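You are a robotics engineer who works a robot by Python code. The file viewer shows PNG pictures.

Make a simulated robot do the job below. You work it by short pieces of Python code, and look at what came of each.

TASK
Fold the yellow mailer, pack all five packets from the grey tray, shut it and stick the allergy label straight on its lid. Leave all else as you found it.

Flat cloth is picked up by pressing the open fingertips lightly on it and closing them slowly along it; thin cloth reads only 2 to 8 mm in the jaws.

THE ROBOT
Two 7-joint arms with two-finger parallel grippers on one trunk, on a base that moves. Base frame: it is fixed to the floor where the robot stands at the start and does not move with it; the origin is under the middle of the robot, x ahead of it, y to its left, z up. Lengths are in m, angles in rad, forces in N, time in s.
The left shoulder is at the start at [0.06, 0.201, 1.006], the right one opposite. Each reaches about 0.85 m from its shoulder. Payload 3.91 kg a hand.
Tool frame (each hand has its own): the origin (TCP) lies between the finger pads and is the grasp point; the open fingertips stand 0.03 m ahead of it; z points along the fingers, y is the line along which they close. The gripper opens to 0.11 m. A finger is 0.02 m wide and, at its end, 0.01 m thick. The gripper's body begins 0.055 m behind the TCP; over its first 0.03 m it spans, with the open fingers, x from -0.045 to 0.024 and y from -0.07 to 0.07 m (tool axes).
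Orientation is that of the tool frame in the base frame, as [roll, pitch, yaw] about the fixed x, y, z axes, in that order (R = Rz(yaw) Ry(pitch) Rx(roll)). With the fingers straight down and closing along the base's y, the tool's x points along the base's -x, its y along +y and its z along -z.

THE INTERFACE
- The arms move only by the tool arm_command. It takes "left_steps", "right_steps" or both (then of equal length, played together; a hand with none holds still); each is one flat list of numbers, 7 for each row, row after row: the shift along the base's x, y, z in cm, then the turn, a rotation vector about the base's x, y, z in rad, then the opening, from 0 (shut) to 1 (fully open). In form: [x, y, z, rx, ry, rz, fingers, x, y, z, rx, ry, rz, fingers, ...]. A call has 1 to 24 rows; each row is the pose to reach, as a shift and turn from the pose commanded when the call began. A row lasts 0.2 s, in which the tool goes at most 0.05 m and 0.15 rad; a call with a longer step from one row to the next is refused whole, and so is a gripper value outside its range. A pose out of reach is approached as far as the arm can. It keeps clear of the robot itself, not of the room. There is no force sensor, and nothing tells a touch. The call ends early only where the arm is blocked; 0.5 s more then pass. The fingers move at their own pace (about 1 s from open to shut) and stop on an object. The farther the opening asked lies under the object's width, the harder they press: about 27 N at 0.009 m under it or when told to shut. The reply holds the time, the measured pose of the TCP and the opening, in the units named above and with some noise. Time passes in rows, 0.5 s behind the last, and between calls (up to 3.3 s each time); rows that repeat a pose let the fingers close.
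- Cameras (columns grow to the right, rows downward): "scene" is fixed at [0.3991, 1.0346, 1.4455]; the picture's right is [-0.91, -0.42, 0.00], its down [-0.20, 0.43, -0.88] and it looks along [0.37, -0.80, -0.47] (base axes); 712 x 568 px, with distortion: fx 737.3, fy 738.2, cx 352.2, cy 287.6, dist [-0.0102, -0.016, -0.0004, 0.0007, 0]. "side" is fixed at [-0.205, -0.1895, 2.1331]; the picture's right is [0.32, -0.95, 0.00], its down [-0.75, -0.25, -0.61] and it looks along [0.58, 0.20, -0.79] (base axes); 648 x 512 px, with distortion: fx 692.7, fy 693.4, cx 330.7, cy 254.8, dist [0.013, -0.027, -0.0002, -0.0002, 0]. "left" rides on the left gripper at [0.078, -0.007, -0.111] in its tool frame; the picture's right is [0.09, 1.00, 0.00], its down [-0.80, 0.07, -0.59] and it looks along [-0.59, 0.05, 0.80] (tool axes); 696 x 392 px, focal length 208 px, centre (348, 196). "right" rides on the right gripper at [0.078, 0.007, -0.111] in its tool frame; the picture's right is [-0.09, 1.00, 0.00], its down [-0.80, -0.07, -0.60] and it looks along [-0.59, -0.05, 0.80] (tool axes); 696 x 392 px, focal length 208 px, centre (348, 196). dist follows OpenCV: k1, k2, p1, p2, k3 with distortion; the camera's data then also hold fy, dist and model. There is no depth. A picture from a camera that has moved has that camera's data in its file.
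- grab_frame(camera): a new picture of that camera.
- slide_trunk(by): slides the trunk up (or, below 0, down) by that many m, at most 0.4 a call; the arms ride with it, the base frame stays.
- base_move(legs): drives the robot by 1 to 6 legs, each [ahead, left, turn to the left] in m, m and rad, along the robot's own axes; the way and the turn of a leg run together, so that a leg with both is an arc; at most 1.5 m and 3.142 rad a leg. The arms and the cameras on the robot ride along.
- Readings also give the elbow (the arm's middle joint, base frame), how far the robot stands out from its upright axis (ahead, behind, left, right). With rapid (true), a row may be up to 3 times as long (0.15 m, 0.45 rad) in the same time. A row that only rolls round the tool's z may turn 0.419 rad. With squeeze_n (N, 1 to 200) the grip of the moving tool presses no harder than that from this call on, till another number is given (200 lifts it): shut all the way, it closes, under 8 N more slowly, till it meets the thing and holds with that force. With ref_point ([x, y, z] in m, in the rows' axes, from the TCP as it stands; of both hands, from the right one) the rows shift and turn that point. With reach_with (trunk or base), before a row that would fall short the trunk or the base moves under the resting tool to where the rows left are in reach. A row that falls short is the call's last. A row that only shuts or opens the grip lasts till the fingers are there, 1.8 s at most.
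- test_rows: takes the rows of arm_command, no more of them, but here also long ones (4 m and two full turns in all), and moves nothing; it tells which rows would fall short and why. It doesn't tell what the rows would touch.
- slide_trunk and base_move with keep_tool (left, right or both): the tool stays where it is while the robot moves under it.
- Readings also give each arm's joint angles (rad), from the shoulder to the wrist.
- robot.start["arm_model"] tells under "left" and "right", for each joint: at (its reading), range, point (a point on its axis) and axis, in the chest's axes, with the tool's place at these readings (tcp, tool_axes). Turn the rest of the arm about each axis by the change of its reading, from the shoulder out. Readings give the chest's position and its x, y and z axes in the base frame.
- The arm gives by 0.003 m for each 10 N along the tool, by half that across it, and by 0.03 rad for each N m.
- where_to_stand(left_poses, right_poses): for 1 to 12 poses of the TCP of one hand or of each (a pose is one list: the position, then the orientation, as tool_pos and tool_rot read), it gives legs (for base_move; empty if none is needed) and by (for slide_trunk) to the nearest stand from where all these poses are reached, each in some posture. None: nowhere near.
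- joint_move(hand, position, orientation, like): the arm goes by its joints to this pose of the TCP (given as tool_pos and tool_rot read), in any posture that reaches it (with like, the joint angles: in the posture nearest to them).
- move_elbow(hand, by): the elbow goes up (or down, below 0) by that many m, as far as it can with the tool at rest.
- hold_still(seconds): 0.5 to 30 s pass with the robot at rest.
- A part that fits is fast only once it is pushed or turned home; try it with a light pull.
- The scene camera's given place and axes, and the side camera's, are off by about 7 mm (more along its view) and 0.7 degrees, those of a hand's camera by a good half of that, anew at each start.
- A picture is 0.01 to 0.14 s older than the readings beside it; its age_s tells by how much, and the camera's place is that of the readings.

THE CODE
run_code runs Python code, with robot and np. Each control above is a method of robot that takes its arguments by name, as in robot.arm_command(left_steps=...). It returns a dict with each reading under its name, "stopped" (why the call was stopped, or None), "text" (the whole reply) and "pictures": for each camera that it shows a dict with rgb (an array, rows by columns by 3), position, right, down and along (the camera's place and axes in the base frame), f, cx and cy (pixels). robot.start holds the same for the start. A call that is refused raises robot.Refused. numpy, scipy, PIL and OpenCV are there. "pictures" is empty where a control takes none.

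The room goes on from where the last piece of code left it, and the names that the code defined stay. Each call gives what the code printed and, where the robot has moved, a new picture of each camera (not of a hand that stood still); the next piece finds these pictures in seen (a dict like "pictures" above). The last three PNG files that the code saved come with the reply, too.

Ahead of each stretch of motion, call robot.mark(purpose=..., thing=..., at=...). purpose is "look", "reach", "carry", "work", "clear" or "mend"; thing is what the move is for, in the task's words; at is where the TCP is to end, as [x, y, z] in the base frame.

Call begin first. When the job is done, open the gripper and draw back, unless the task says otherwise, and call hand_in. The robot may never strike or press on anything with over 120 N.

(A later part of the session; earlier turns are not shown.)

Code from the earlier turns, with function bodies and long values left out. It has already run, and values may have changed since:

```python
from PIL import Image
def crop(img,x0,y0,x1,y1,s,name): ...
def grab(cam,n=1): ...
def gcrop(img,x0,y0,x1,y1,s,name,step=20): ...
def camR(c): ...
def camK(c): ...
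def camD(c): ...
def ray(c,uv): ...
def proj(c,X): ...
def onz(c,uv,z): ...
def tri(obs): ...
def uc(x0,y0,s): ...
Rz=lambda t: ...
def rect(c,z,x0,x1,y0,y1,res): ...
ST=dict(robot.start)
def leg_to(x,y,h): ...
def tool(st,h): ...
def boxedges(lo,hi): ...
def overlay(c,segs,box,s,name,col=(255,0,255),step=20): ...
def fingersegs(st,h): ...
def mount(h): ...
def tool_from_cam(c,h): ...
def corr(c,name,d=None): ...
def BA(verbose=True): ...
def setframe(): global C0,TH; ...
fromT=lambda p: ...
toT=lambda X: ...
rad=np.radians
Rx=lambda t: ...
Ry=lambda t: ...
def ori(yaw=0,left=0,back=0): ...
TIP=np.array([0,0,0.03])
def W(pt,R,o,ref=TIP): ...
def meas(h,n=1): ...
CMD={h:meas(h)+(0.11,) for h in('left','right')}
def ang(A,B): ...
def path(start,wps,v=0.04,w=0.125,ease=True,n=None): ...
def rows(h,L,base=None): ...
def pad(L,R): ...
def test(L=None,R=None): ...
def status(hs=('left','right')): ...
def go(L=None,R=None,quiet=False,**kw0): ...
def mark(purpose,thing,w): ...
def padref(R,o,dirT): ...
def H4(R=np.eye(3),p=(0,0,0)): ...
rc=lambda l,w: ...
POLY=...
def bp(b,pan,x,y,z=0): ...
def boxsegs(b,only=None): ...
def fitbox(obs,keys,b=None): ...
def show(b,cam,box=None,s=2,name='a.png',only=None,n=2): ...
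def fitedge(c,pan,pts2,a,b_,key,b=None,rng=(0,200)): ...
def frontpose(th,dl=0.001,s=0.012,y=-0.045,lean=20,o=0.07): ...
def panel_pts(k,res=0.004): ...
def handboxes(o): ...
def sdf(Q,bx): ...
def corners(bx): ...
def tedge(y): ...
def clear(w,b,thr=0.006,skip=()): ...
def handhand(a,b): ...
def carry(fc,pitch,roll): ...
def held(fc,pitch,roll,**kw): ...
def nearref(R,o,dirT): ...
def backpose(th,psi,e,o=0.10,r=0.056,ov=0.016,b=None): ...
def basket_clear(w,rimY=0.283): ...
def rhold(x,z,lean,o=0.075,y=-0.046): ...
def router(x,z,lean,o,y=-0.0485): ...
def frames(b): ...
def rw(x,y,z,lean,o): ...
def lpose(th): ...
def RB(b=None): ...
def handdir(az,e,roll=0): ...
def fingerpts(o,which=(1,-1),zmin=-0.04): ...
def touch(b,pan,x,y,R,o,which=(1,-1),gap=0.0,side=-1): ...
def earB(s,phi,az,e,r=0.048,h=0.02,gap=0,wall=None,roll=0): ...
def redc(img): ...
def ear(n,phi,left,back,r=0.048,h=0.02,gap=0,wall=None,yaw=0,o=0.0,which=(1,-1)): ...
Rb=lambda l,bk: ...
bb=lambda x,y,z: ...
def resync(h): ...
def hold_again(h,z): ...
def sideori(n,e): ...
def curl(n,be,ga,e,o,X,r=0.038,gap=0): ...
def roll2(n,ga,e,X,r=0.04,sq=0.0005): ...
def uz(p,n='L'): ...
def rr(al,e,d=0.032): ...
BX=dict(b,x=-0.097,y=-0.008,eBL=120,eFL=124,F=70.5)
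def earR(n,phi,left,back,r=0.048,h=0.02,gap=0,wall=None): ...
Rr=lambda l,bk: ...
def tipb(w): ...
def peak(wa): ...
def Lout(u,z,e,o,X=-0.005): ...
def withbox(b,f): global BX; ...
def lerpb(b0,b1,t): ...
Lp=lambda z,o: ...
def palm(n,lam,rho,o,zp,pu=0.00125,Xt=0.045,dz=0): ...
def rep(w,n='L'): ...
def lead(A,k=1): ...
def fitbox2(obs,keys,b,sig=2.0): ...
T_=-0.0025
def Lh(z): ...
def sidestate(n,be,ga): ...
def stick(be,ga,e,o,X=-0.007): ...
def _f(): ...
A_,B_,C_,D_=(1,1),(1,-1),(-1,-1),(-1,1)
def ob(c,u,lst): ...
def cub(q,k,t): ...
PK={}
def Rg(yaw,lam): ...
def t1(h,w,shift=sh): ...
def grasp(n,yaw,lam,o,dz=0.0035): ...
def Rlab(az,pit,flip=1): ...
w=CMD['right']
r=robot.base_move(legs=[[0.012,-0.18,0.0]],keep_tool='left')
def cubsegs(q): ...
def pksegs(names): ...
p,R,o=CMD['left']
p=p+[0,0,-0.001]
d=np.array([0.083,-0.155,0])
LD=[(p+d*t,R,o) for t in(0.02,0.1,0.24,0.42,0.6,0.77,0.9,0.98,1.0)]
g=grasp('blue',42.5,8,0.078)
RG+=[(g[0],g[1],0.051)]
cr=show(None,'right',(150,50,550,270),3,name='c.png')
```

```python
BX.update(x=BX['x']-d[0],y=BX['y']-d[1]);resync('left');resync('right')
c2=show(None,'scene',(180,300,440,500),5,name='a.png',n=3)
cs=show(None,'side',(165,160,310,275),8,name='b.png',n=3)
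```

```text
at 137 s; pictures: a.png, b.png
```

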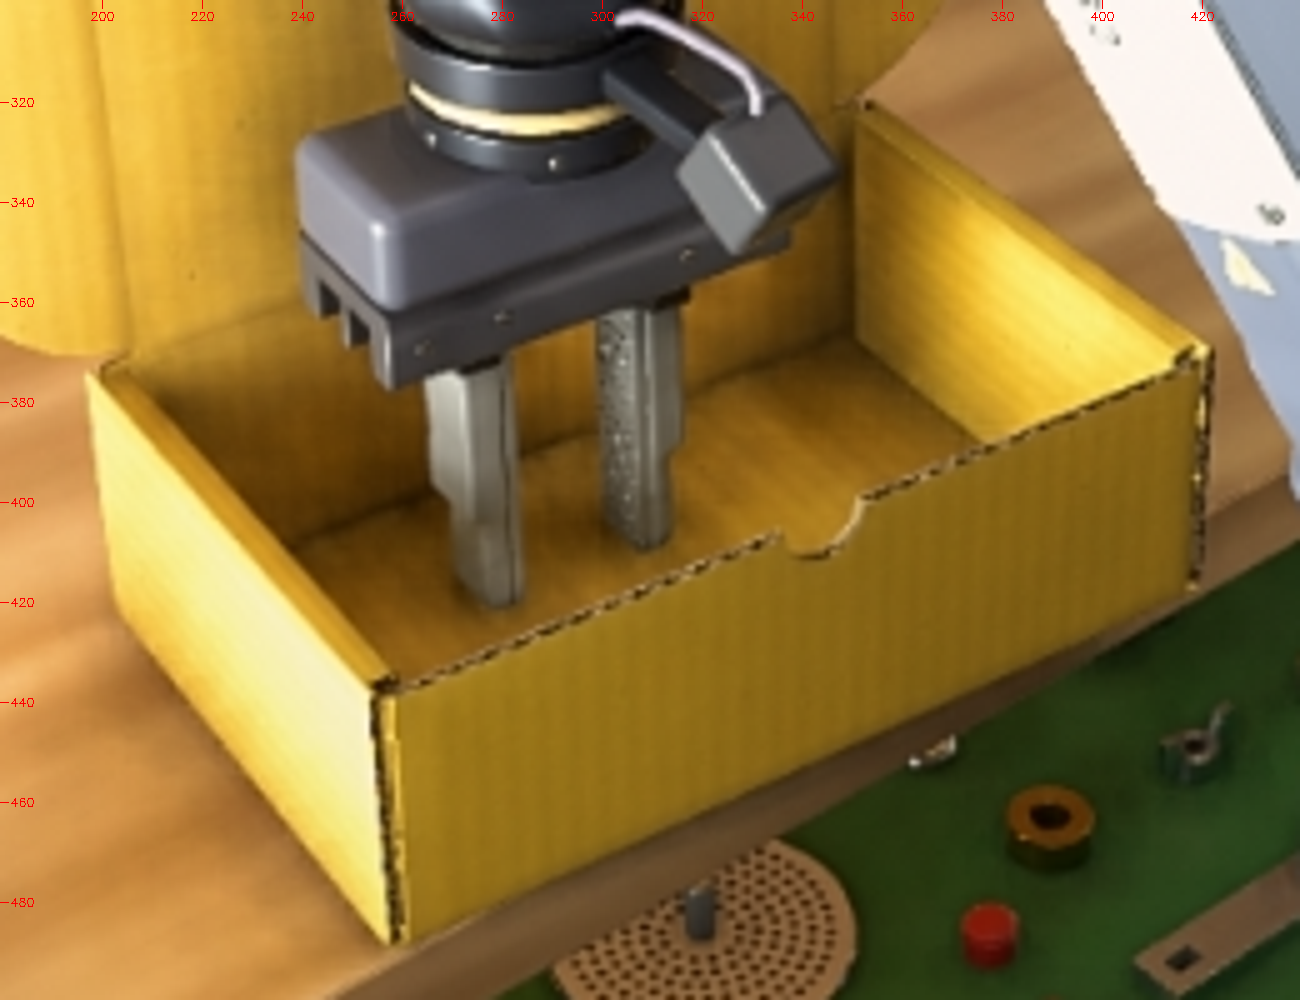

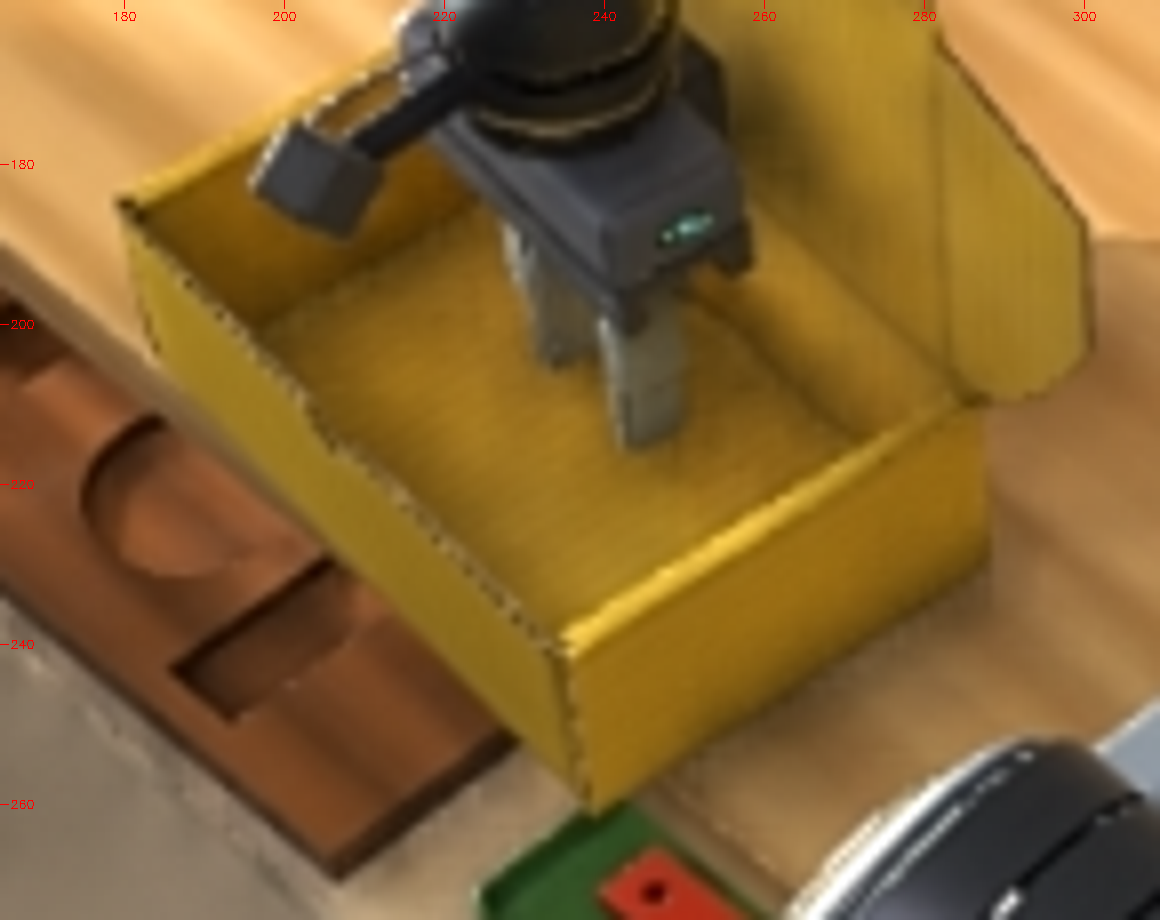

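```python
u4=uc(180,300,5);u3=uc(165,160,8)
obs=[(c2,('oL',0,0.071,T_),u4(388,944)),(c2,('oL',0.072,0.071,T_),u4(370,686)),(c2,('oL',0.072,-0.071,T_),u4(86,378)),(c2,('oL',0,-0.071,T_),u4(116,605)),(c2,('oR',0,-0.071,T_),u4(1200,588)),(c2,('oR',0.072,-0.071,T_),u4(1215,348)),
(cs,('oR',0,-0.071,T_),u3(596,815)),(cs,('oR',0,0.071,T_),u3(992,555)),(cs,('oL',0.072,0.071,T_),u3(117,201)),(cs,('oR',0.072,-0.071,T_),u3(568,652)),(cs,('dR',0.061,0.108),u3(1088,224))]
BX.update(fitbox2(obs,['x','y','yaw','lid'],BX))
Rv=RB()@ori(0)
wps=[W(bb(0.018,0.016,0.04),Rv,0.032),W(bb(0.008,0.04,0.085),Rv,0.032),W(bb(0.0,0.085,0.098),Rv,0.032),Lp(0.085,0.032),Lp(0.048,0.032)]
LA=path(CMD['left'],wps,v=0.03)
LA=LA[:-1]+[(*LA[-1][:2],0.015),Lp(0.048,0.0)]
for w in LA: print(tipb(w),clear(w,BX,0.008))
RG=path(CMD['right'],[(g[0]+[-0.008,0.008,0.06],g[1],g[2]),(g[0]+[0,0,0.03],g[1],g[2]),g],v=0.025)
RG+=[(g[0],g[1],0.051)]
print(len(LA),len(RG));test(LA,RG)
```

```text
{'x': (-0.0876, 1.9), 'y': (-0.0078, 1.6), 'yaw': (-3.2113, 0.2), 'lid': (0.3146, 1.1)} 
off [ 0.  -0.8  0.1 -0.3] res [ 0.3  0.6 -0.5  1.   1.1 -1.1  1.   1.3 -0.6 -0.8 -1.  -0.4  0.  -0.7 -0.8  1.1  0.3 -1.   0.1  0.1  0.3  0.5]
[0.024 0.013 0.017] ['lid/motor 4.5', 'lid/joint 1.3', 'tuck/joint 1.3']
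[0.018 0.016 0.042] []
[0.012 0.026 0.068] []
[0.007 0.042 0.086] []
[0.003 0.067 0.096] []
[-0.002  0.095  0.096] []
[-0.005  0.11   0.08 ] []
[-0.005  0.11   0.06 ] []
[-0.005  0.11   0.048] ['eBL/f+tip 6.0', 'eFL/f+tip 5.9', 'oL/f+tip 2.5', 'sL/f+tip 2.4', 'iL/f-tip 3.7']
[-0.005  0.11   0.048] ['eBL/f+tip 0.0', 'eFL/f+tip -1.6', 'oL/f+tip -5.0', 'sL/f-tip -3.6', 'iL/f-tip -3.8']
10 7
every row is in reach
at 137 s; pictures: scene, side
```

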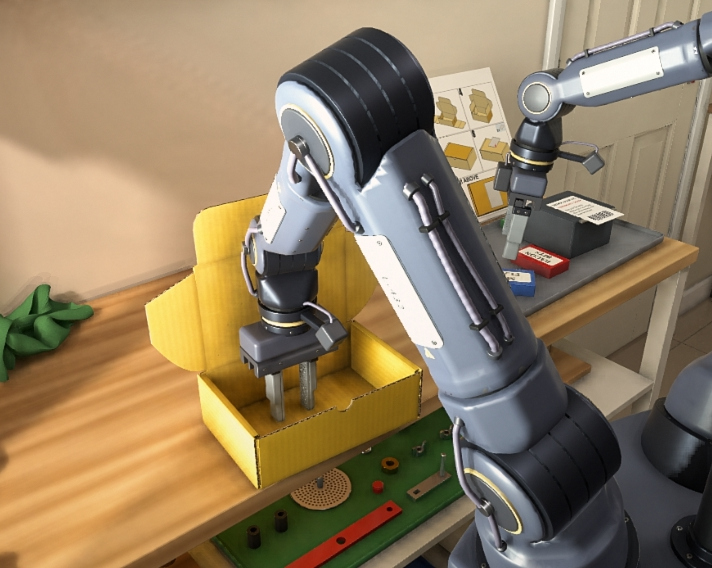

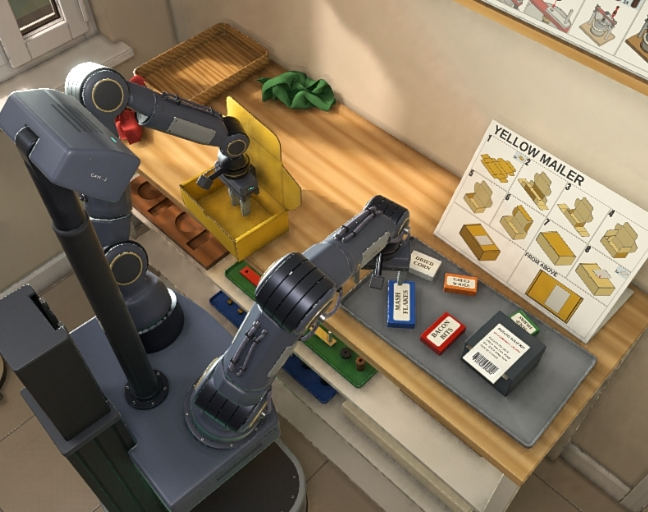

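```python
mark('mend','left wall of the mailer, to slide it by a pinch (the right hand grips the blue packet)',LA[-1])
ok=go(LA,RG)
if ok:
    B0=dict(BX);B1=dict(BX,x=-0.012,y=-0.160,yaw=0.0)
    LS=[withbox(lerpb(B0,B1,t),lambda:Lp(0.0485,0)) for t in(0.03,0.12,0.27,0.45,0.63,0.79,0.91,0.98,1)]
    mark('carry','mailer, to its packing place on the table',LS[-1])
    ok=go(LS,None)
    if ok: BX.update(B1)
cl=show(BX,'left',s=2,name='a.png')
cr=show(None,'right',(150,50,550,270),3,name='c.png')
cs=show(BX,'side',(220,100,460,340),5,name='b.png')
```

```text
t 140.4
left tip [-0.0861  0.1026  0.0493] err mm [0.4 0.9 1.3] rot [-0.002  0.003  0.002] open 0.0086 q [0.178, 0.161, -0.099, 1.923, -0.384, 0.997, -0.106] elb [-0.35  0.09  0.46]
right tip [ 0.0117 -0.46    0.008 ] err mm [-0.8 -0.6  0.6] rot [ 0.004 -0.005  0.006] open 0.0565 q [-0.133, 0.492, -0.183, 1.763, -0.222, 0.792, -0.668] elb [-0.26 -0.52  0.43]
t 142.6
left tip [-0.018  -0.0505  0.0488] err mm [-1.  -0.   0.3] rot [-0.     0.003 -0.006] open 0.0086 q [-0.131, 0.414, 0.017, 1.775, -0.412, 1.045, 0.389] elb [-0.27  0.05  0.44]
right tip [ 0.0108 -0.461   0.008 ] err mm [-1.6 -1.6  0.6] rot [ 0.004 -0.005  0.008] open 0.0565 q [-0.131, 0.489, -0.183, 1.763, -0.223, 0.794, -0.67] elb [-0.26 -0.52  0.43]
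at 143 s; pictures: scene, right, left, side, a.png, c.png, b.png
```

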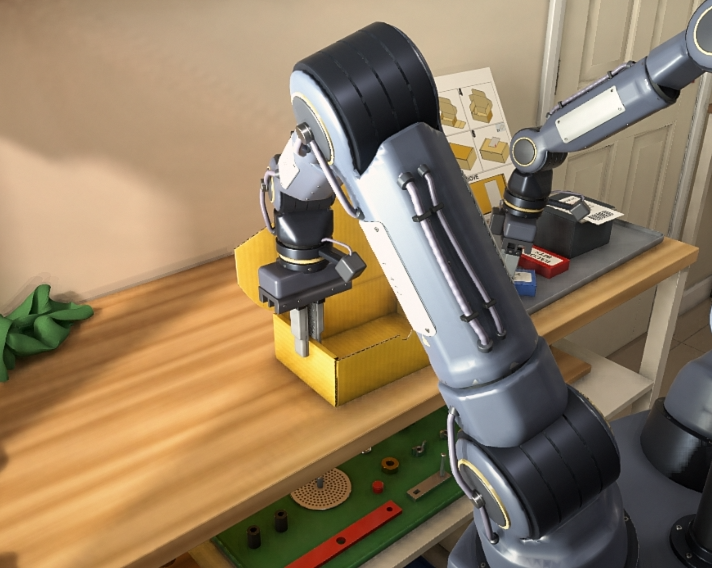

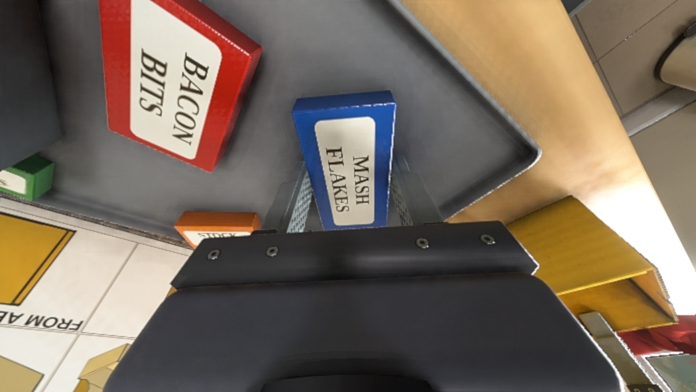

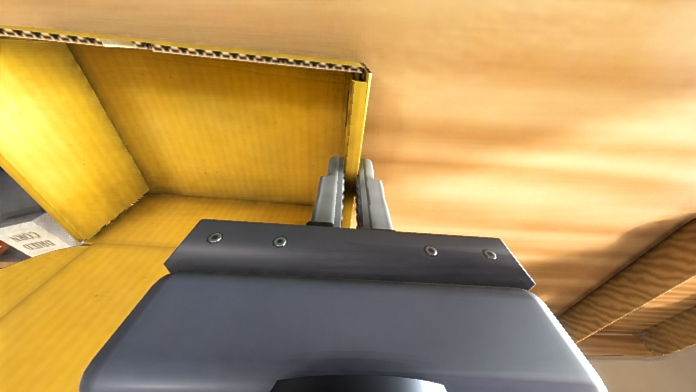

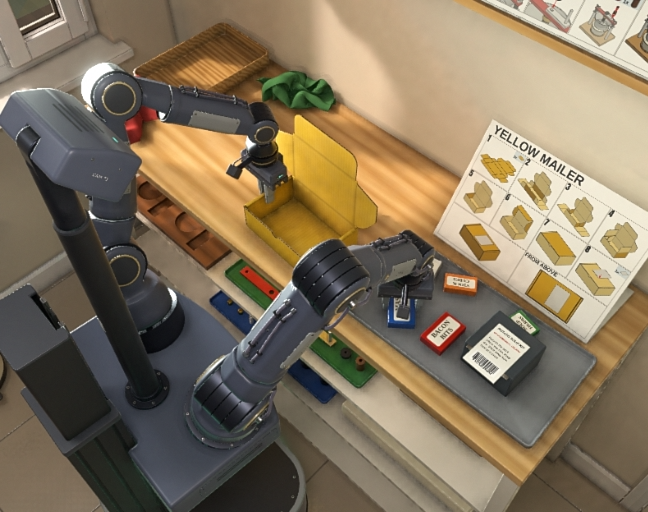

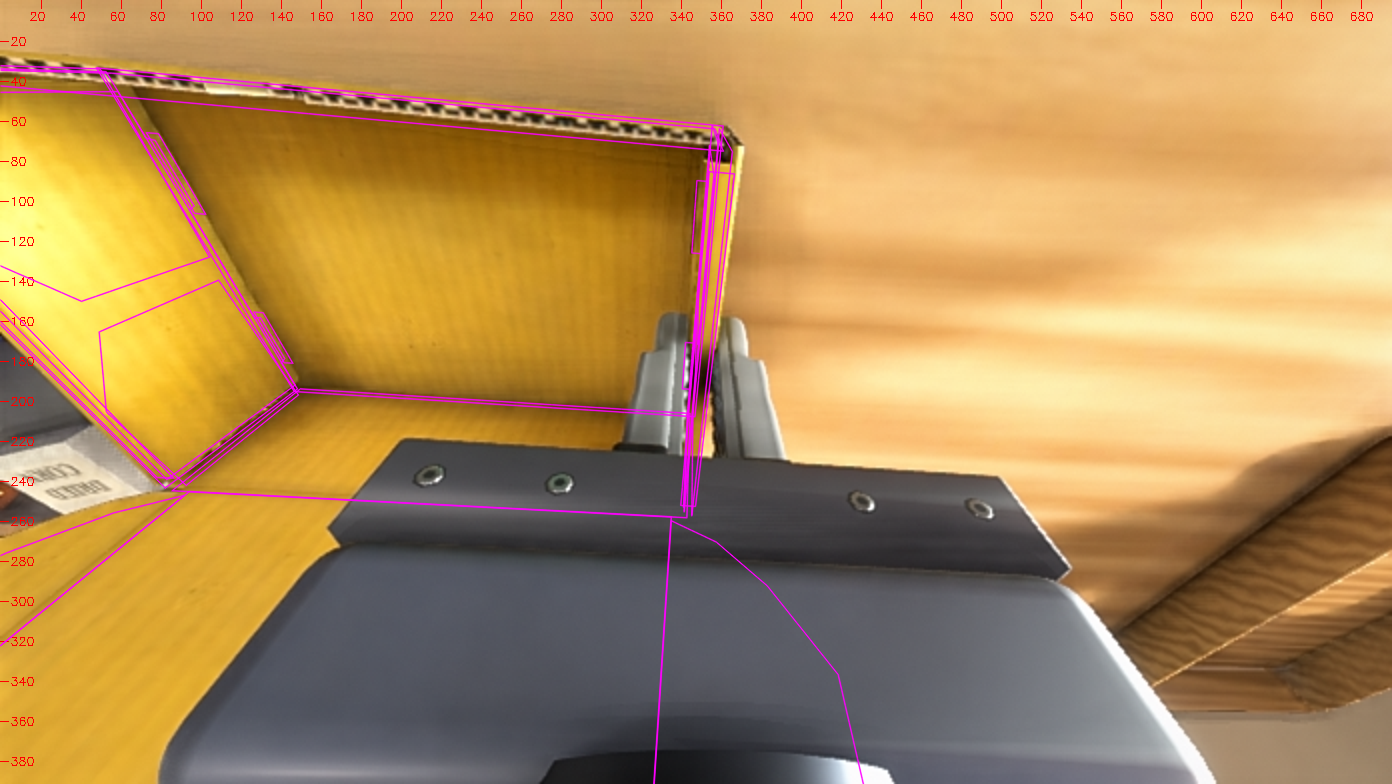

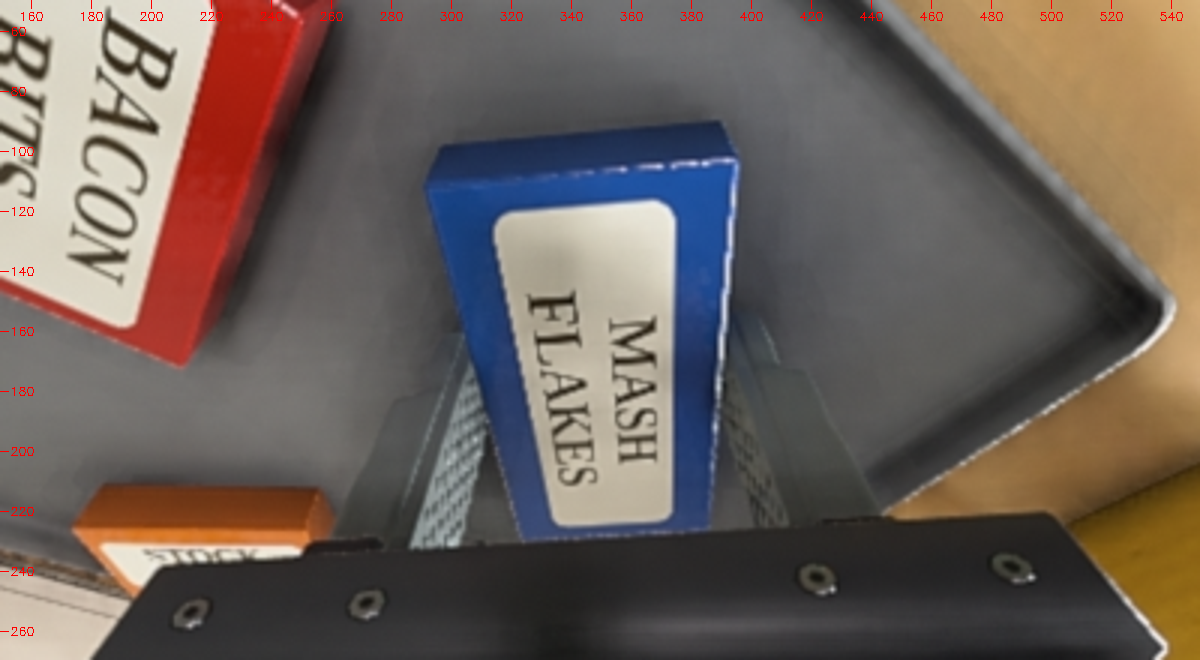

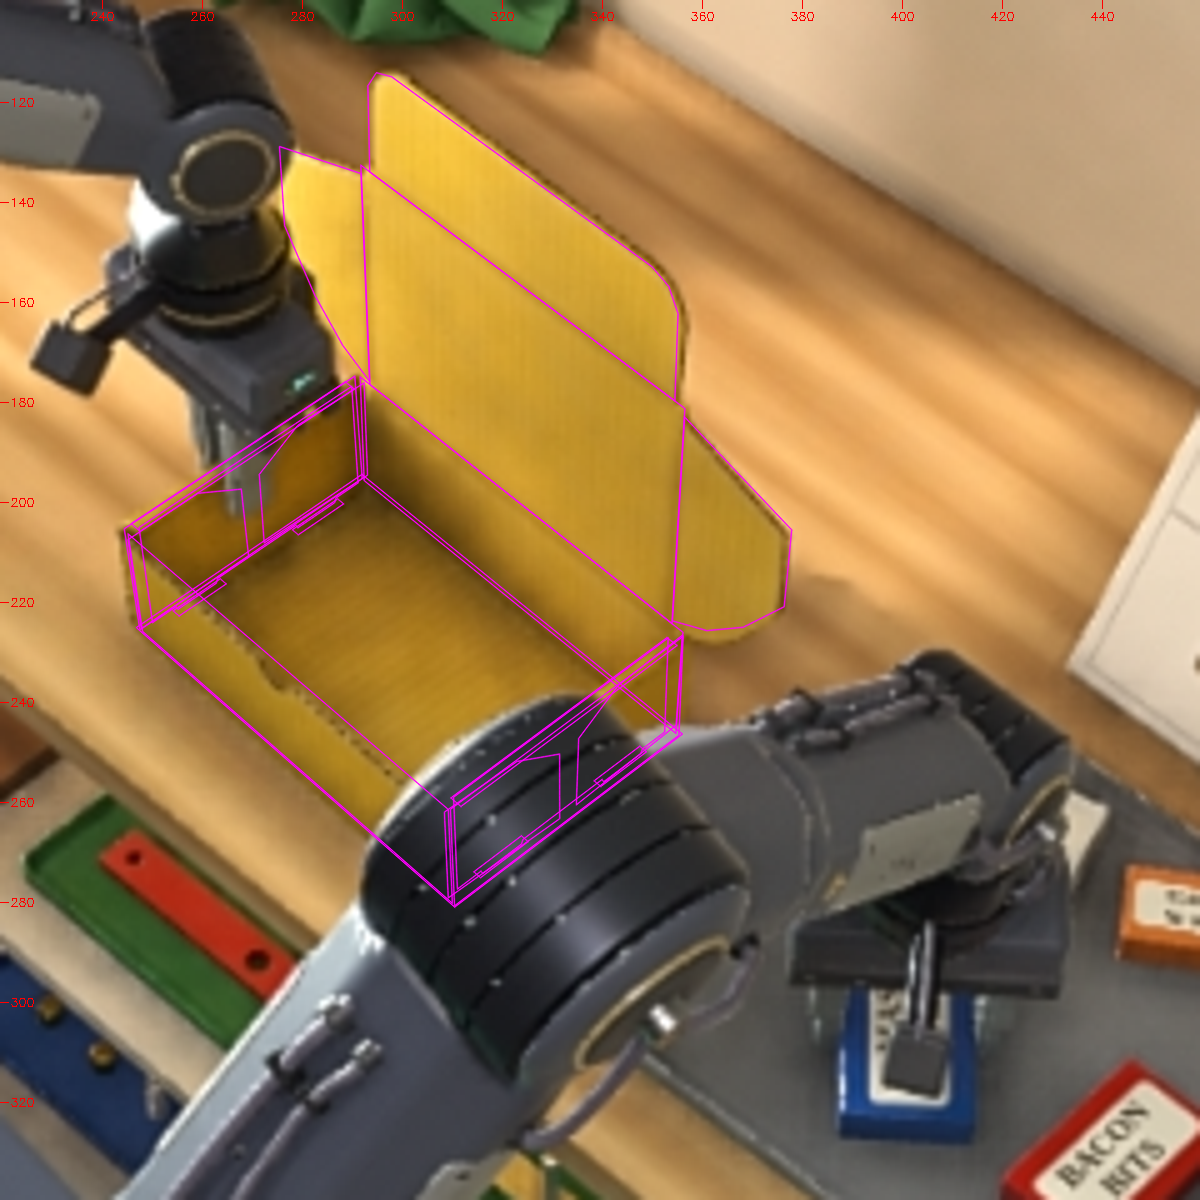

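```python
BX.update(x=-0.0135,y=-0.1605,dL=0,dR=0,tuck=0)
def flap(n,phi,th,o,d=0.033,l=0.088,lean=30,back=0.0):
    "pinch on the dust flap; fingers in its plane, leaning away from its hinge"
    s=1 if n=='L' else -1;b=dict(BX,lid=th+90-BX['B'],**{'d'+n:phi});F=frames(b)['d'+n]
    ex=F[:3,0];el=-s*F[:3,1]
    z=-(np.cos(rad(lean))*el+np.sin(rad(lean))*ex);x=np.cos(rad(lean))*ex-np.sin(rad(lean))*el
    R=np.c_[x,np.cross(z,x),z];pt=(F@[d,-s*l,-0.00125,1])[:3]-back*z
    return W(pt,R,o),b
def t2(L,R):
    kw={}
    if L: kw['left_steps']=rows('left',L)
    if R: kw['right_steps']=rows('right',R)
    return robot.test_rows(**kw)['text'].replace('\n',' | ')[:420]
for bx in(-0.0135,0.02,0.045):
    def f():
        seq=[(0,0),(45,0),(93,0),(93,25),(93,50)]
        L=[flap('L',a,t,0)[0] for a,t in seq];R=[flap('R',a,t,0)[0] for a,t in seq]
        print(bx,t2(L,R))
        if bx==0.02:
            for (a,t),l,r in zip(seq,L,R):
                b=dict(flap('L',a,t,0)[1],dR=a);print(a,t,tipb(l),clear(l,b,0.015,skip=('dL',)),clear(r,b,0.015,skip=('dR',)),handhand(l,r))
        park=W(bb(0.0,0.30,0.2),RB()@ori(-60,left=20),0.03)
        for az in(0,30,50,75):
            print('  label',az,[t2([park,park],[W(bb(0,-0.35,0.2),Rlab(az,15,fl),0),W(bb(-0.03,-0.03,0.088),Rlab(az,15,fl),0.0)])[:95] for fl in(1,-1)])
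    withbox(dict(BX,x=bx),f)
```

```text
-0.0135 left hand would fall short: row 5 (row 5: joint 4 at its end (1 is at the shoulder); short by 0.009 m and 0.07 rad; the last pose is in reach with the trunk moved by -0.05 m; with reach_with the robot looks for a place from which the rows are in reach)
  label 0 ['every row is in reach', 'every row is in reach']
  label 30 ['every row is in reach', 'every row is in reach']
  label 50 ['every row is in reach', 'every row is in reach']
  label 75 ['every row is in reach', 'every row is in reach']
0.02 left hand would fall short: row 5 (row 5: the arm would meet the other arm; short by 0.007 m and 0.052 rad; another posture of the arm reaches the last pose; with reach_with the robot looks for a place from which the rows are in reach)
0 0 [0.074 0.136 0.159] [] [] (0.255, 'f+tip/f+tip')
45 0 [0.051 0.126 0.159] [] [] (0.194, 'body/body')
93 0 [0.041 0.101 0.159] [] [] (0.068, 'body/body')
93 25 [0.007 0.101 0.137] [] [] (0.068, 'body/body')
93 50 [-0.015  0.101  0.102] [] [] (0.068, 'body/body')
  label 0 ['every row is in reach', 'every row is in reach']
  label 30 ['every row is in reach', 'every row is in reach']
  label 50 ['every row is in reach', 'every row is in reach']
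  label 75 ['every row is in reach', 'every row is in reach']
0.045 left hand would fall short: row 5 (row 5: the arm would meet the other arm; short by 0.007 m and 0.052 rad; another posture of the arm reaches the last pose; with reach_with the robot looks for a place from which the rows are in reach)
  label 0 ['every row is in reach', 'every row is in reach']
  label 30 ['every row is in reach', 'every row is in reach']
  label 50 ['every row is in reach', 'every row is in reach']
  label 75 ['every row is in reach', 'every row is in reach']
at 143 s; pictures: scene, side
```

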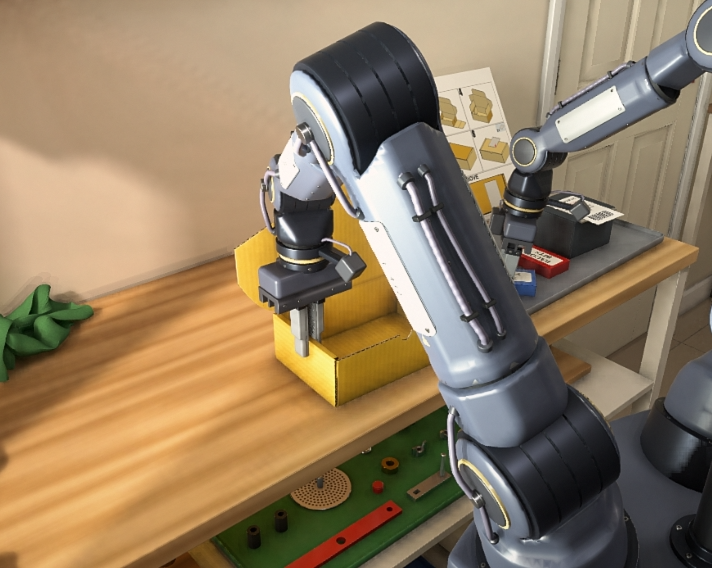

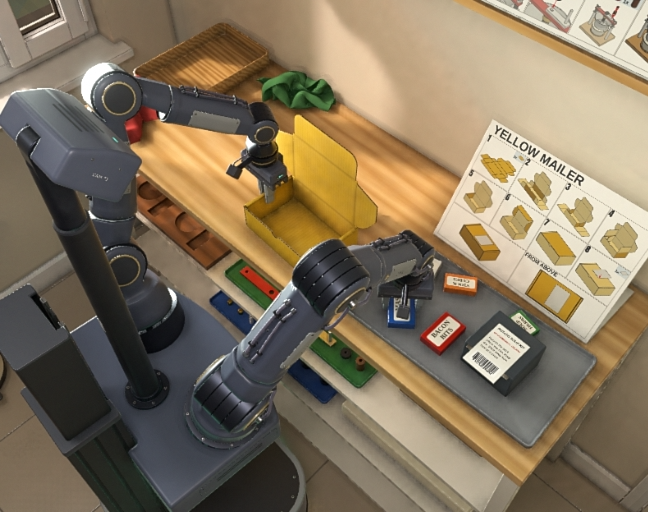

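```python
print(TIP,POLY.keys()); print({k:np.round(v,3).tolist() for k,v in POLY.items() if k in('lid','tuck','dL','F')})
cs=show(BX,'scene',None,2,'a.png'); cd=show(BX,'side',None,2,'b.png')
Image.fromarray(grab('right',1)['rgb']).resize((1392,784)).save('c.png')
print(list(ST.keys()))
```

```text
[0.   0.   0.03] dict_keys(['base', 'F', 'B', 'lid', 'tuck', 'dL', 'dR', 'eBL', 'eBR', 'eFL', 'eFR', 'oL', 'sL', 'iL', 'oR', 'sR', 'iR'])
{'F': [[0.0, -0.11], [0.07, -0.11], [0.07, 0.11], [0.0, 0.11]], 'lid': [[0.0, -0.103], [0.138, -0.103], [0.138, 0.103], [0.0, 0.103]], 'tuck': [[0.0, -0.097], [0.05, -0.096], [0.061, -0.09], [0.065, -0.08], [0.065, 0.08], [0.061, 0.09], [0.05, 0.096], [0.0, 0.097]], 'dL': [[0.0, -0.002], [0.02, -0.011], [0.04, -0.029], [0.061, -0.059], [0.061, -0.108], [0.0, -0.133]]}
['stopped', 'text', 't', 'left_tool_pos', 'left_tool_rot', 'left_opening', 'left_joint angles', 'left_elbow', 'right_tool_pos', 'right_tool_rot', 'right_opening', 'right_joint angles', 'right_elbow', 'trunk travel left (down, up)', 'robot x, y, heading', 'stands out', 'chest position', 'chest axes', 'pictures', 'arm_model', "left joints allow a turn about the tool's z of", "right joints allow a turn about the tool's z of", 'stopped in row 9 (left hand)', 'stopped in row 6 (left hand)']
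at 143 s; pictures: a.png, b.png, c.png
```

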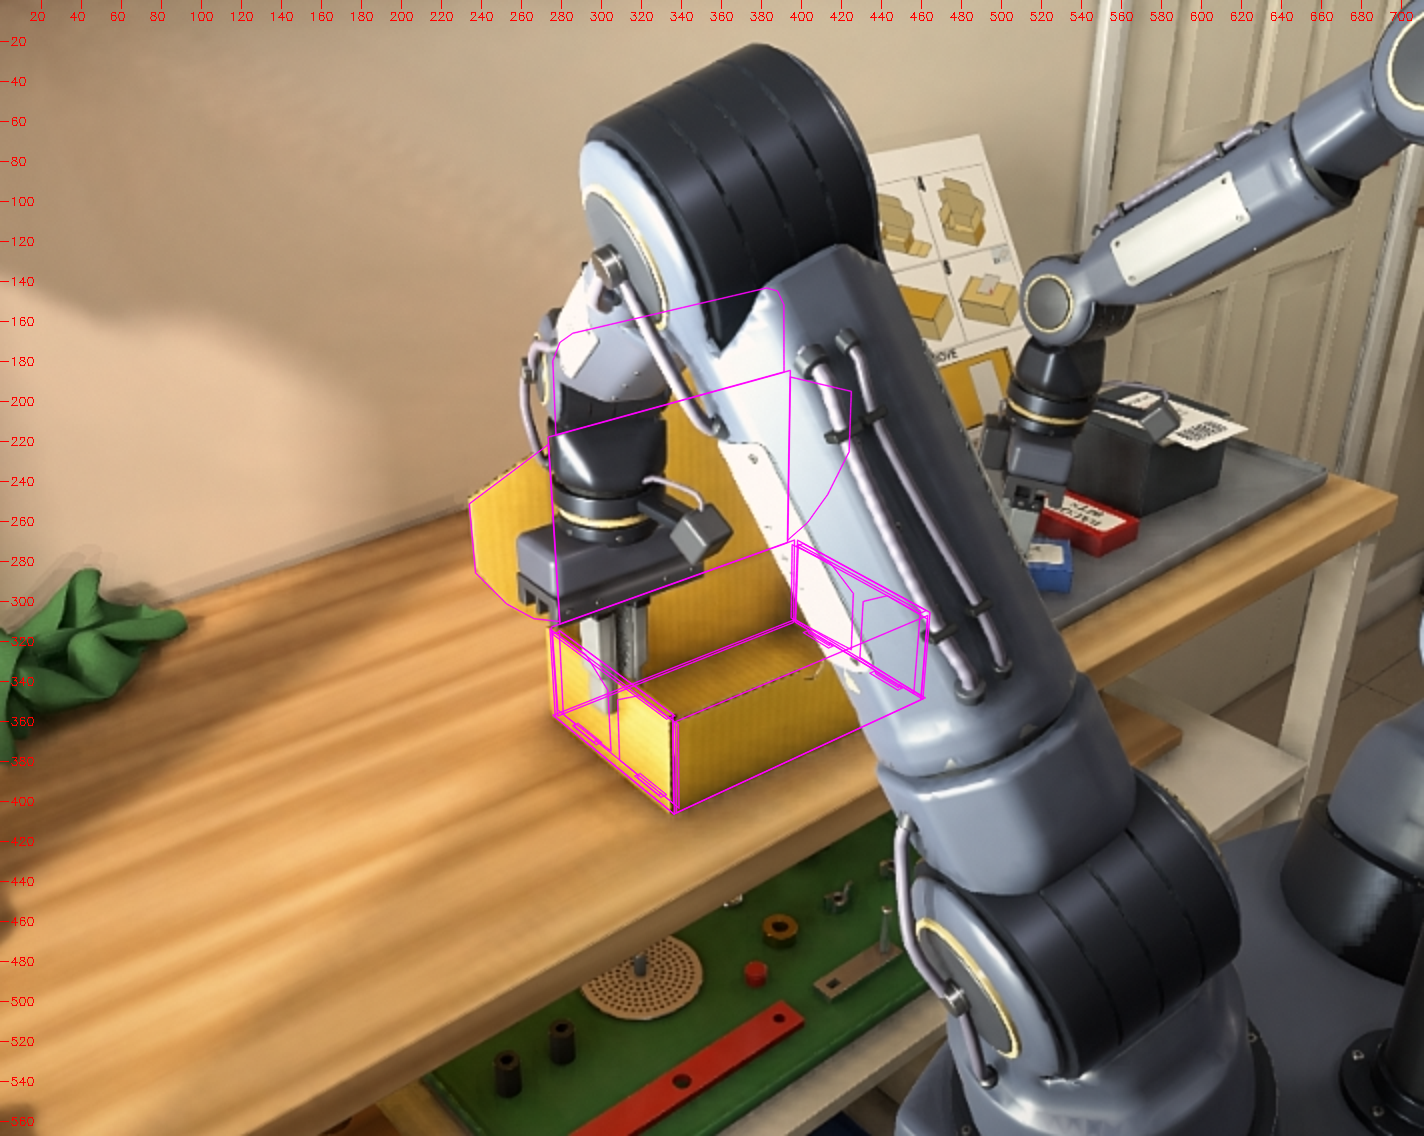

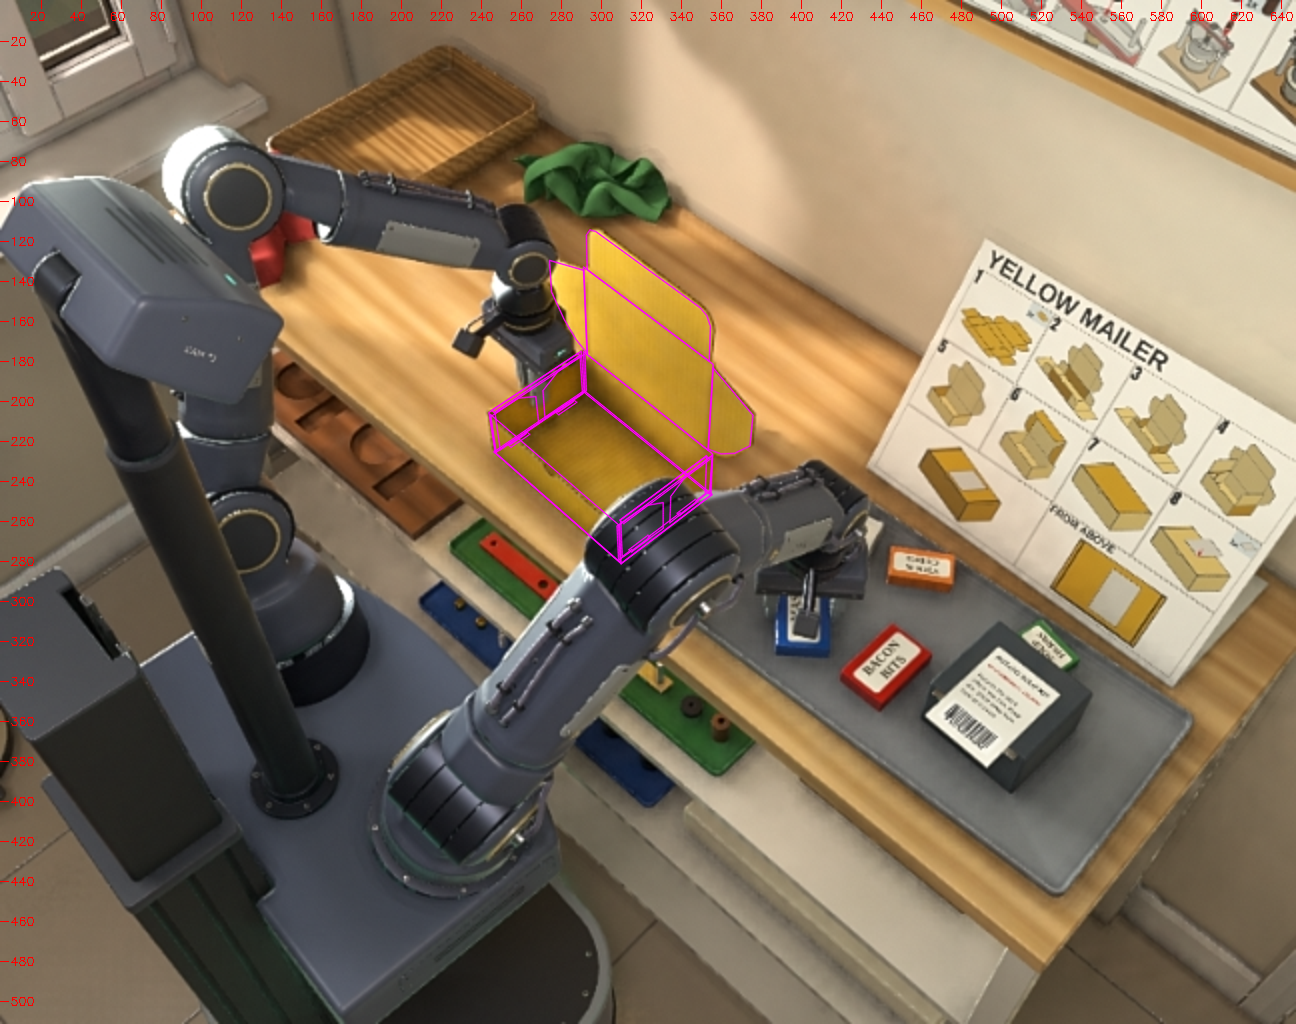

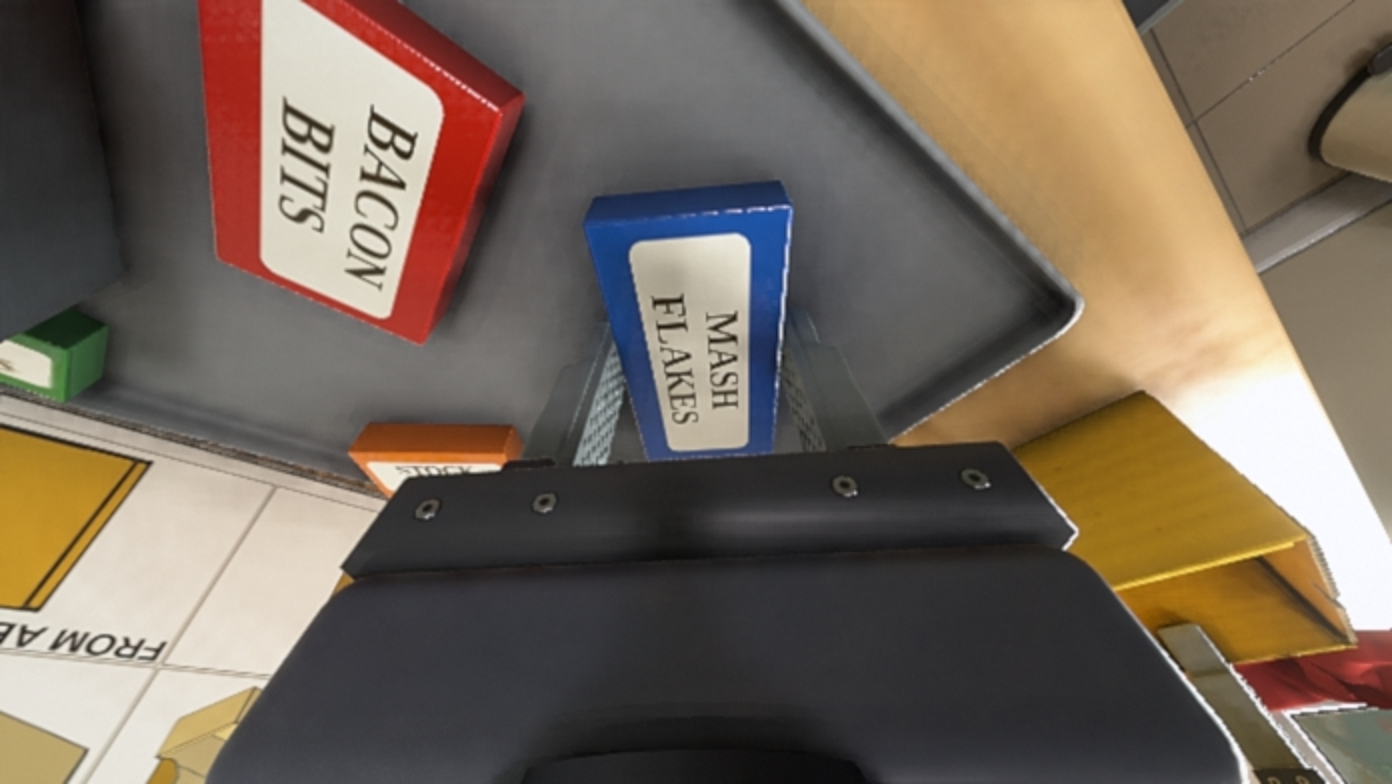

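```python
def tuckpush(th,tau,lam,r=0.055,y=-0.03,o=0.0,yaw=0,press=0.0):
    "fingertip on the tuck's outer face; r is where the tip's camera-side edge lies when flat"
    b=dict(BX,lid=th+90-BX['B'],tuck=tau,dL=90,dR=90);F=frames(b)['tuck'];R=RB()@Rg(yaw,lam)
    n=F[:3,2]
    if (R[:,0]@n)>=0: pt=(F@[r,y,-0.0025+press,1])[:3];ref=TIP+[0.01,0,0]
    else: pt=(F@[r-0.02,y,-0.0025+press,1])[:3];ref=TIP-[0.01,0,0]
    return W(pt,R,o,ref),b
def lidpush(th,l,lam=0,y=0.0,o=0.06,yaw=0,press=0.0):
    b=dict(BX,lid=th+90-BX['B'],dL=90,dR=90);F=frames(b)['lid'];R=RB()@Rg(yaw,lam);n=F[:3,2]
    ref=TIP+[0.01*(1 if R[:,0]@n>=0 else -1),0,0]
    return W((F@[l,y,-0.0025+press,1])[:3],R,o,ref),b
for x in (0.02,0.05,0.08):
    def f():
        L=[W(bb(-0.02,0.13,0.2),sideori('L',90),0.03)];R=[W((0.0,-0.45,0.2),Rg(20,8),0.05)]
        for ph,th in((0,0),(45,3),(93,10),(93,30),(93,48)):
            L.append(flap('L',ph,th,0,lean=28)[0]);R.append(flap('R',ph,th,0,lean=28)[0])
        print(x,'flaps',t2(L,R))
        L2=[L[0],lidpush(48,0.02)[0]]*1;R2=[R[0],tuckpush(48,55,30)[0]]
        for th,ta,la in((48,80,50),(52,103,70),(66,103,75)):
            L2.append(lidpush(th,0.02)[0]);R2.append(tuckpush(th,ta,la)[0])
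        print(x,'tuck',t2(L2,R2),[handhand(a,b) for a,b in zip(L2,R2)])
    withbox({'x':x},f)
print(robot.start['arm_model']['left'])
```

```text
0.02 flaps every row is in reach
0.02 tuck every row is in reach [(0.293, 'body/body'), (0.039, 'cam/motor'), (0.065, 'cam/motor'), (0.086, 'cam/motor'), (0.11, 'cam/motor')]
0.05 flaps every row is in reach
0.05 tuck every row is in reach [(0.294, 'body/body'), (0.039, 'cam/motor'), (0.065, 'cam/motor'), (0.086, 'cam/motor'), (0.11, 'cam/motor')]
0.08 flaps every row is in reach
0.08 tuck every row is in reach [(0.297, 'body/body'), (0.039, 'cam/motor'), (0.065, 'cam/motor'), (0.086, 'cam/motor'), (0.11, 'cam/motor')]
{'at': [0.44558, -0.00017, -0.08744, 1.4371, -0.3002, 1.52367, -0.54611], 'range': [[-2.25147, 2.25147], [-1.46608, 2.05949], [-2.56563, 2.56563], [0.03491, 2.6529], [-2.86234, 2.86234], [-2.00713, 2.00713], [-3.00197, 3.00197]], 'point': [[0.0591, 0.1462, -0.1509], [0.059, 0.2014, 0.0003], [0.0589, 0.2361, 0.0955], [0.0586, 0.3172, 0.3178], [0.1438, 0.369, 0.3132], [0.3249, 0.4791, 0.3033], [0.325, 0.4791, 0.2333]], 'axis': [[-0.0009, 0.3429, 0.9394], [-0.4307, 0.8477, -0.3098], [0.0011, -0.3428, -0.9394], [-0.5079, 0.809, -0.2958], [-0.8536, -0.5189, 0.0464], [-0.5195, 0.8545, -0.0005], [-0.0009, 0.0, 1.0]], 'slides': [False, False, False, False, False, False, False], 'tcp': [0.3251, 0.4791, 0.0983], 'tool_axes': [[-1.0, 0.0, -0.0009], [0.0, 1.0, 0.0], [0.0009, 0.0, -1.0]]}
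at 143 s; pictures: scene, side
```

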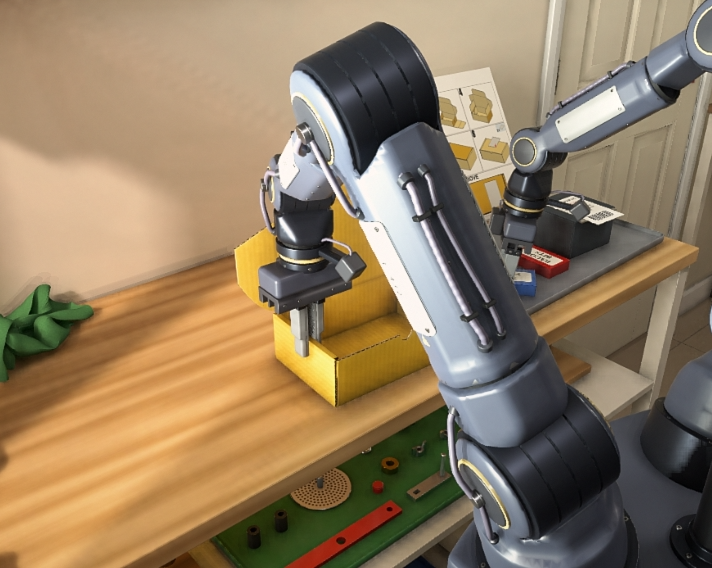

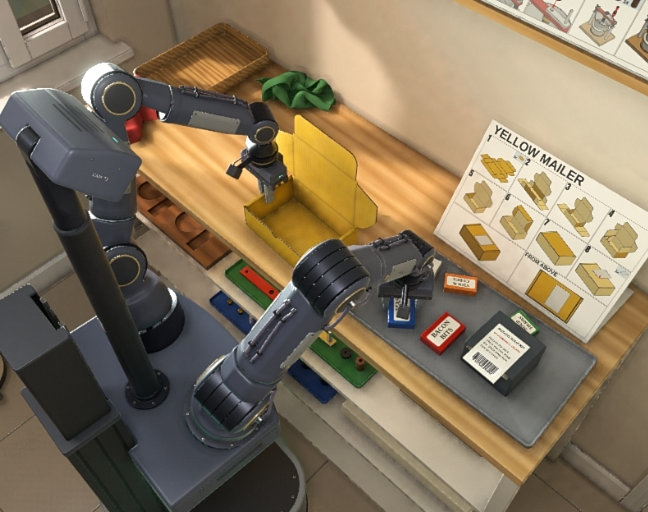

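```python
BX['x']=0.045
def place(bx,by,zf,lam,o,up=0.0,dz=0.0035): return W(bb(bx,by,zf+dz+0.01*np.sin(rad(lam))+up),RB()@Rg(0,lam),o)
up=lambda w,d,o=None:(w[0]+np.array(d if np.ndim(d) else (0,0,d),float),w[1],w[2] if o is None else o)
L1=path(CMD['left'],[Lp(0.0485,0)],v=0.03)
pre=flap('L',0,0,0.035,lean=28,back=0.065)[0]
a=Lp(0.0485,0.03)
L2=path(a,[Lp(0.095,0.03),W(bb(0.005,0.15,0.19),RB()@ori(-45,left=14),0.035),pre])
g0=CMD['right']
R1=path(g0,[up(g0,0.03)],n=len(L1)+1)
Rw=[W((0.022,-0.40,0.095),Rg(25,8),0.051),W((0.04,-0.28,0.11),Rg(5,8),0.051),W((0.048,-0.16,0.105),Rg(0,8),0.051),place(0.007,0.044,0,8,0.051,up=0.085)]
LL=L1+[a]+L2
RR=path(g0,[up(g0,0.035)]+Rw,n=len(LL))
print(len(LL),len(RR))
for l,r in zip(*pad(LL,RR)[:2]): print(tipb(l),tipb(r),handhand(l,r),clear(l,BX,0.008),clear(r,BX,0.008))
print(t2(LL,RR))
```

```text
21 21
[-0.05   0.11   0.048] [-0.033 -0.299  0.022] (0.292, 'body/body') ['eFL/f+tip -1.3', 'oL/f+tip -4.6', 'sL/f-tip -4.1', 'iL/f-tip -4.2'] []
[-0.031  0.11   0.048] [-0.033 -0.299  0.042] (0.291, 'body/body') ['eFL/f+tip -1.4', 'oL/f+tip -4.8', 'sL/f-tip -4.1', 'iL/f-tip -4.0'] []
[-0.012  0.11   0.048] [-0.032 -0.295  0.057] (0.286, 'body/body') ['eBL/f+tip 6.8', 'eFL/f+tip -1.6', 'oL/f+tip -4.9', 'sL/f+tip -4.0', 'iL/f-tip -3.9'] []
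[-0.005  0.11   0.048] [-0.03  -0.283  0.071] (0.272, 'body/body') ['eBL/f+tip 0.1', 'eFL/f+tip -1.6', 'oL/f+tip -5.0', 'sL/f+tip -4.0', 'iL/f-tip -3.8'] []
[-0.005  0.11   0.048] [-0.027 -0.267  0.083] (0.254, 'body/body') [] []
[-0.005  0.11   0.075] [-0.025 -0.249  0.092] (0.235, 'body/body') [] []
[-0.005  0.109  0.104] [-0.022 -0.232  0.097] (0.219, 'body/body') [] []
[-0.004  0.112  0.125] [-0.019 -0.214  0.101] (0.206, 'body/body') [] []
[-0.003  0.118  0.142] [-0.015 -0.193  0.104] (0.191, 'body/body') [] []
[-0.001  0.126  0.157] [-0.012 -0.171  0.107] (0.179, 'body/body') [] []
[0.    0.135 0.17 ] [-0.008 -0.149  0.109] (0.17, 'body/body') [] []
[0.002 0.142 0.18 ] [-0.006 -0.127  0.11 ] (0.163, 'body/body') [] []
[0.004 0.149 0.188] [-0.004 -0.105  0.11 ] (0.157, 'body/body') [] []
[0.008 0.152 0.194] [-0.002 -0.084  0.11 ] (0.148, 'f-tip/body') [] []
[0.014 0.156 0.199] [-0.001 -0.062  0.109] (0.132, 'f-tip/body') [] []
[0.023 0.159 0.204] [ 0.    -0.041  0.108] (0.116, 'f-tip/body') [] []
[0.033 0.161 0.209] [ 0.002 -0.019  0.107] (0.1, 'f-tip/body') [] []
[0.045 0.164 0.212] [0.003 0.002 0.105] (0.084, 'f-tip/body') [] []
[0.059 0.165 0.215] [0.005 0.022 0.1  ] (0.071, 'f-tip/body') [] []
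[0.069 0.166 0.216] [0.006 0.037 0.093] (0.063, 'f-tip/body') [] []
[0.074 0.167 0.216] [0.007 0.044 0.09 ] (0.061, 'f-tip/body') [] []
every row is in reach
at 143 s; pictures: scene, side
```

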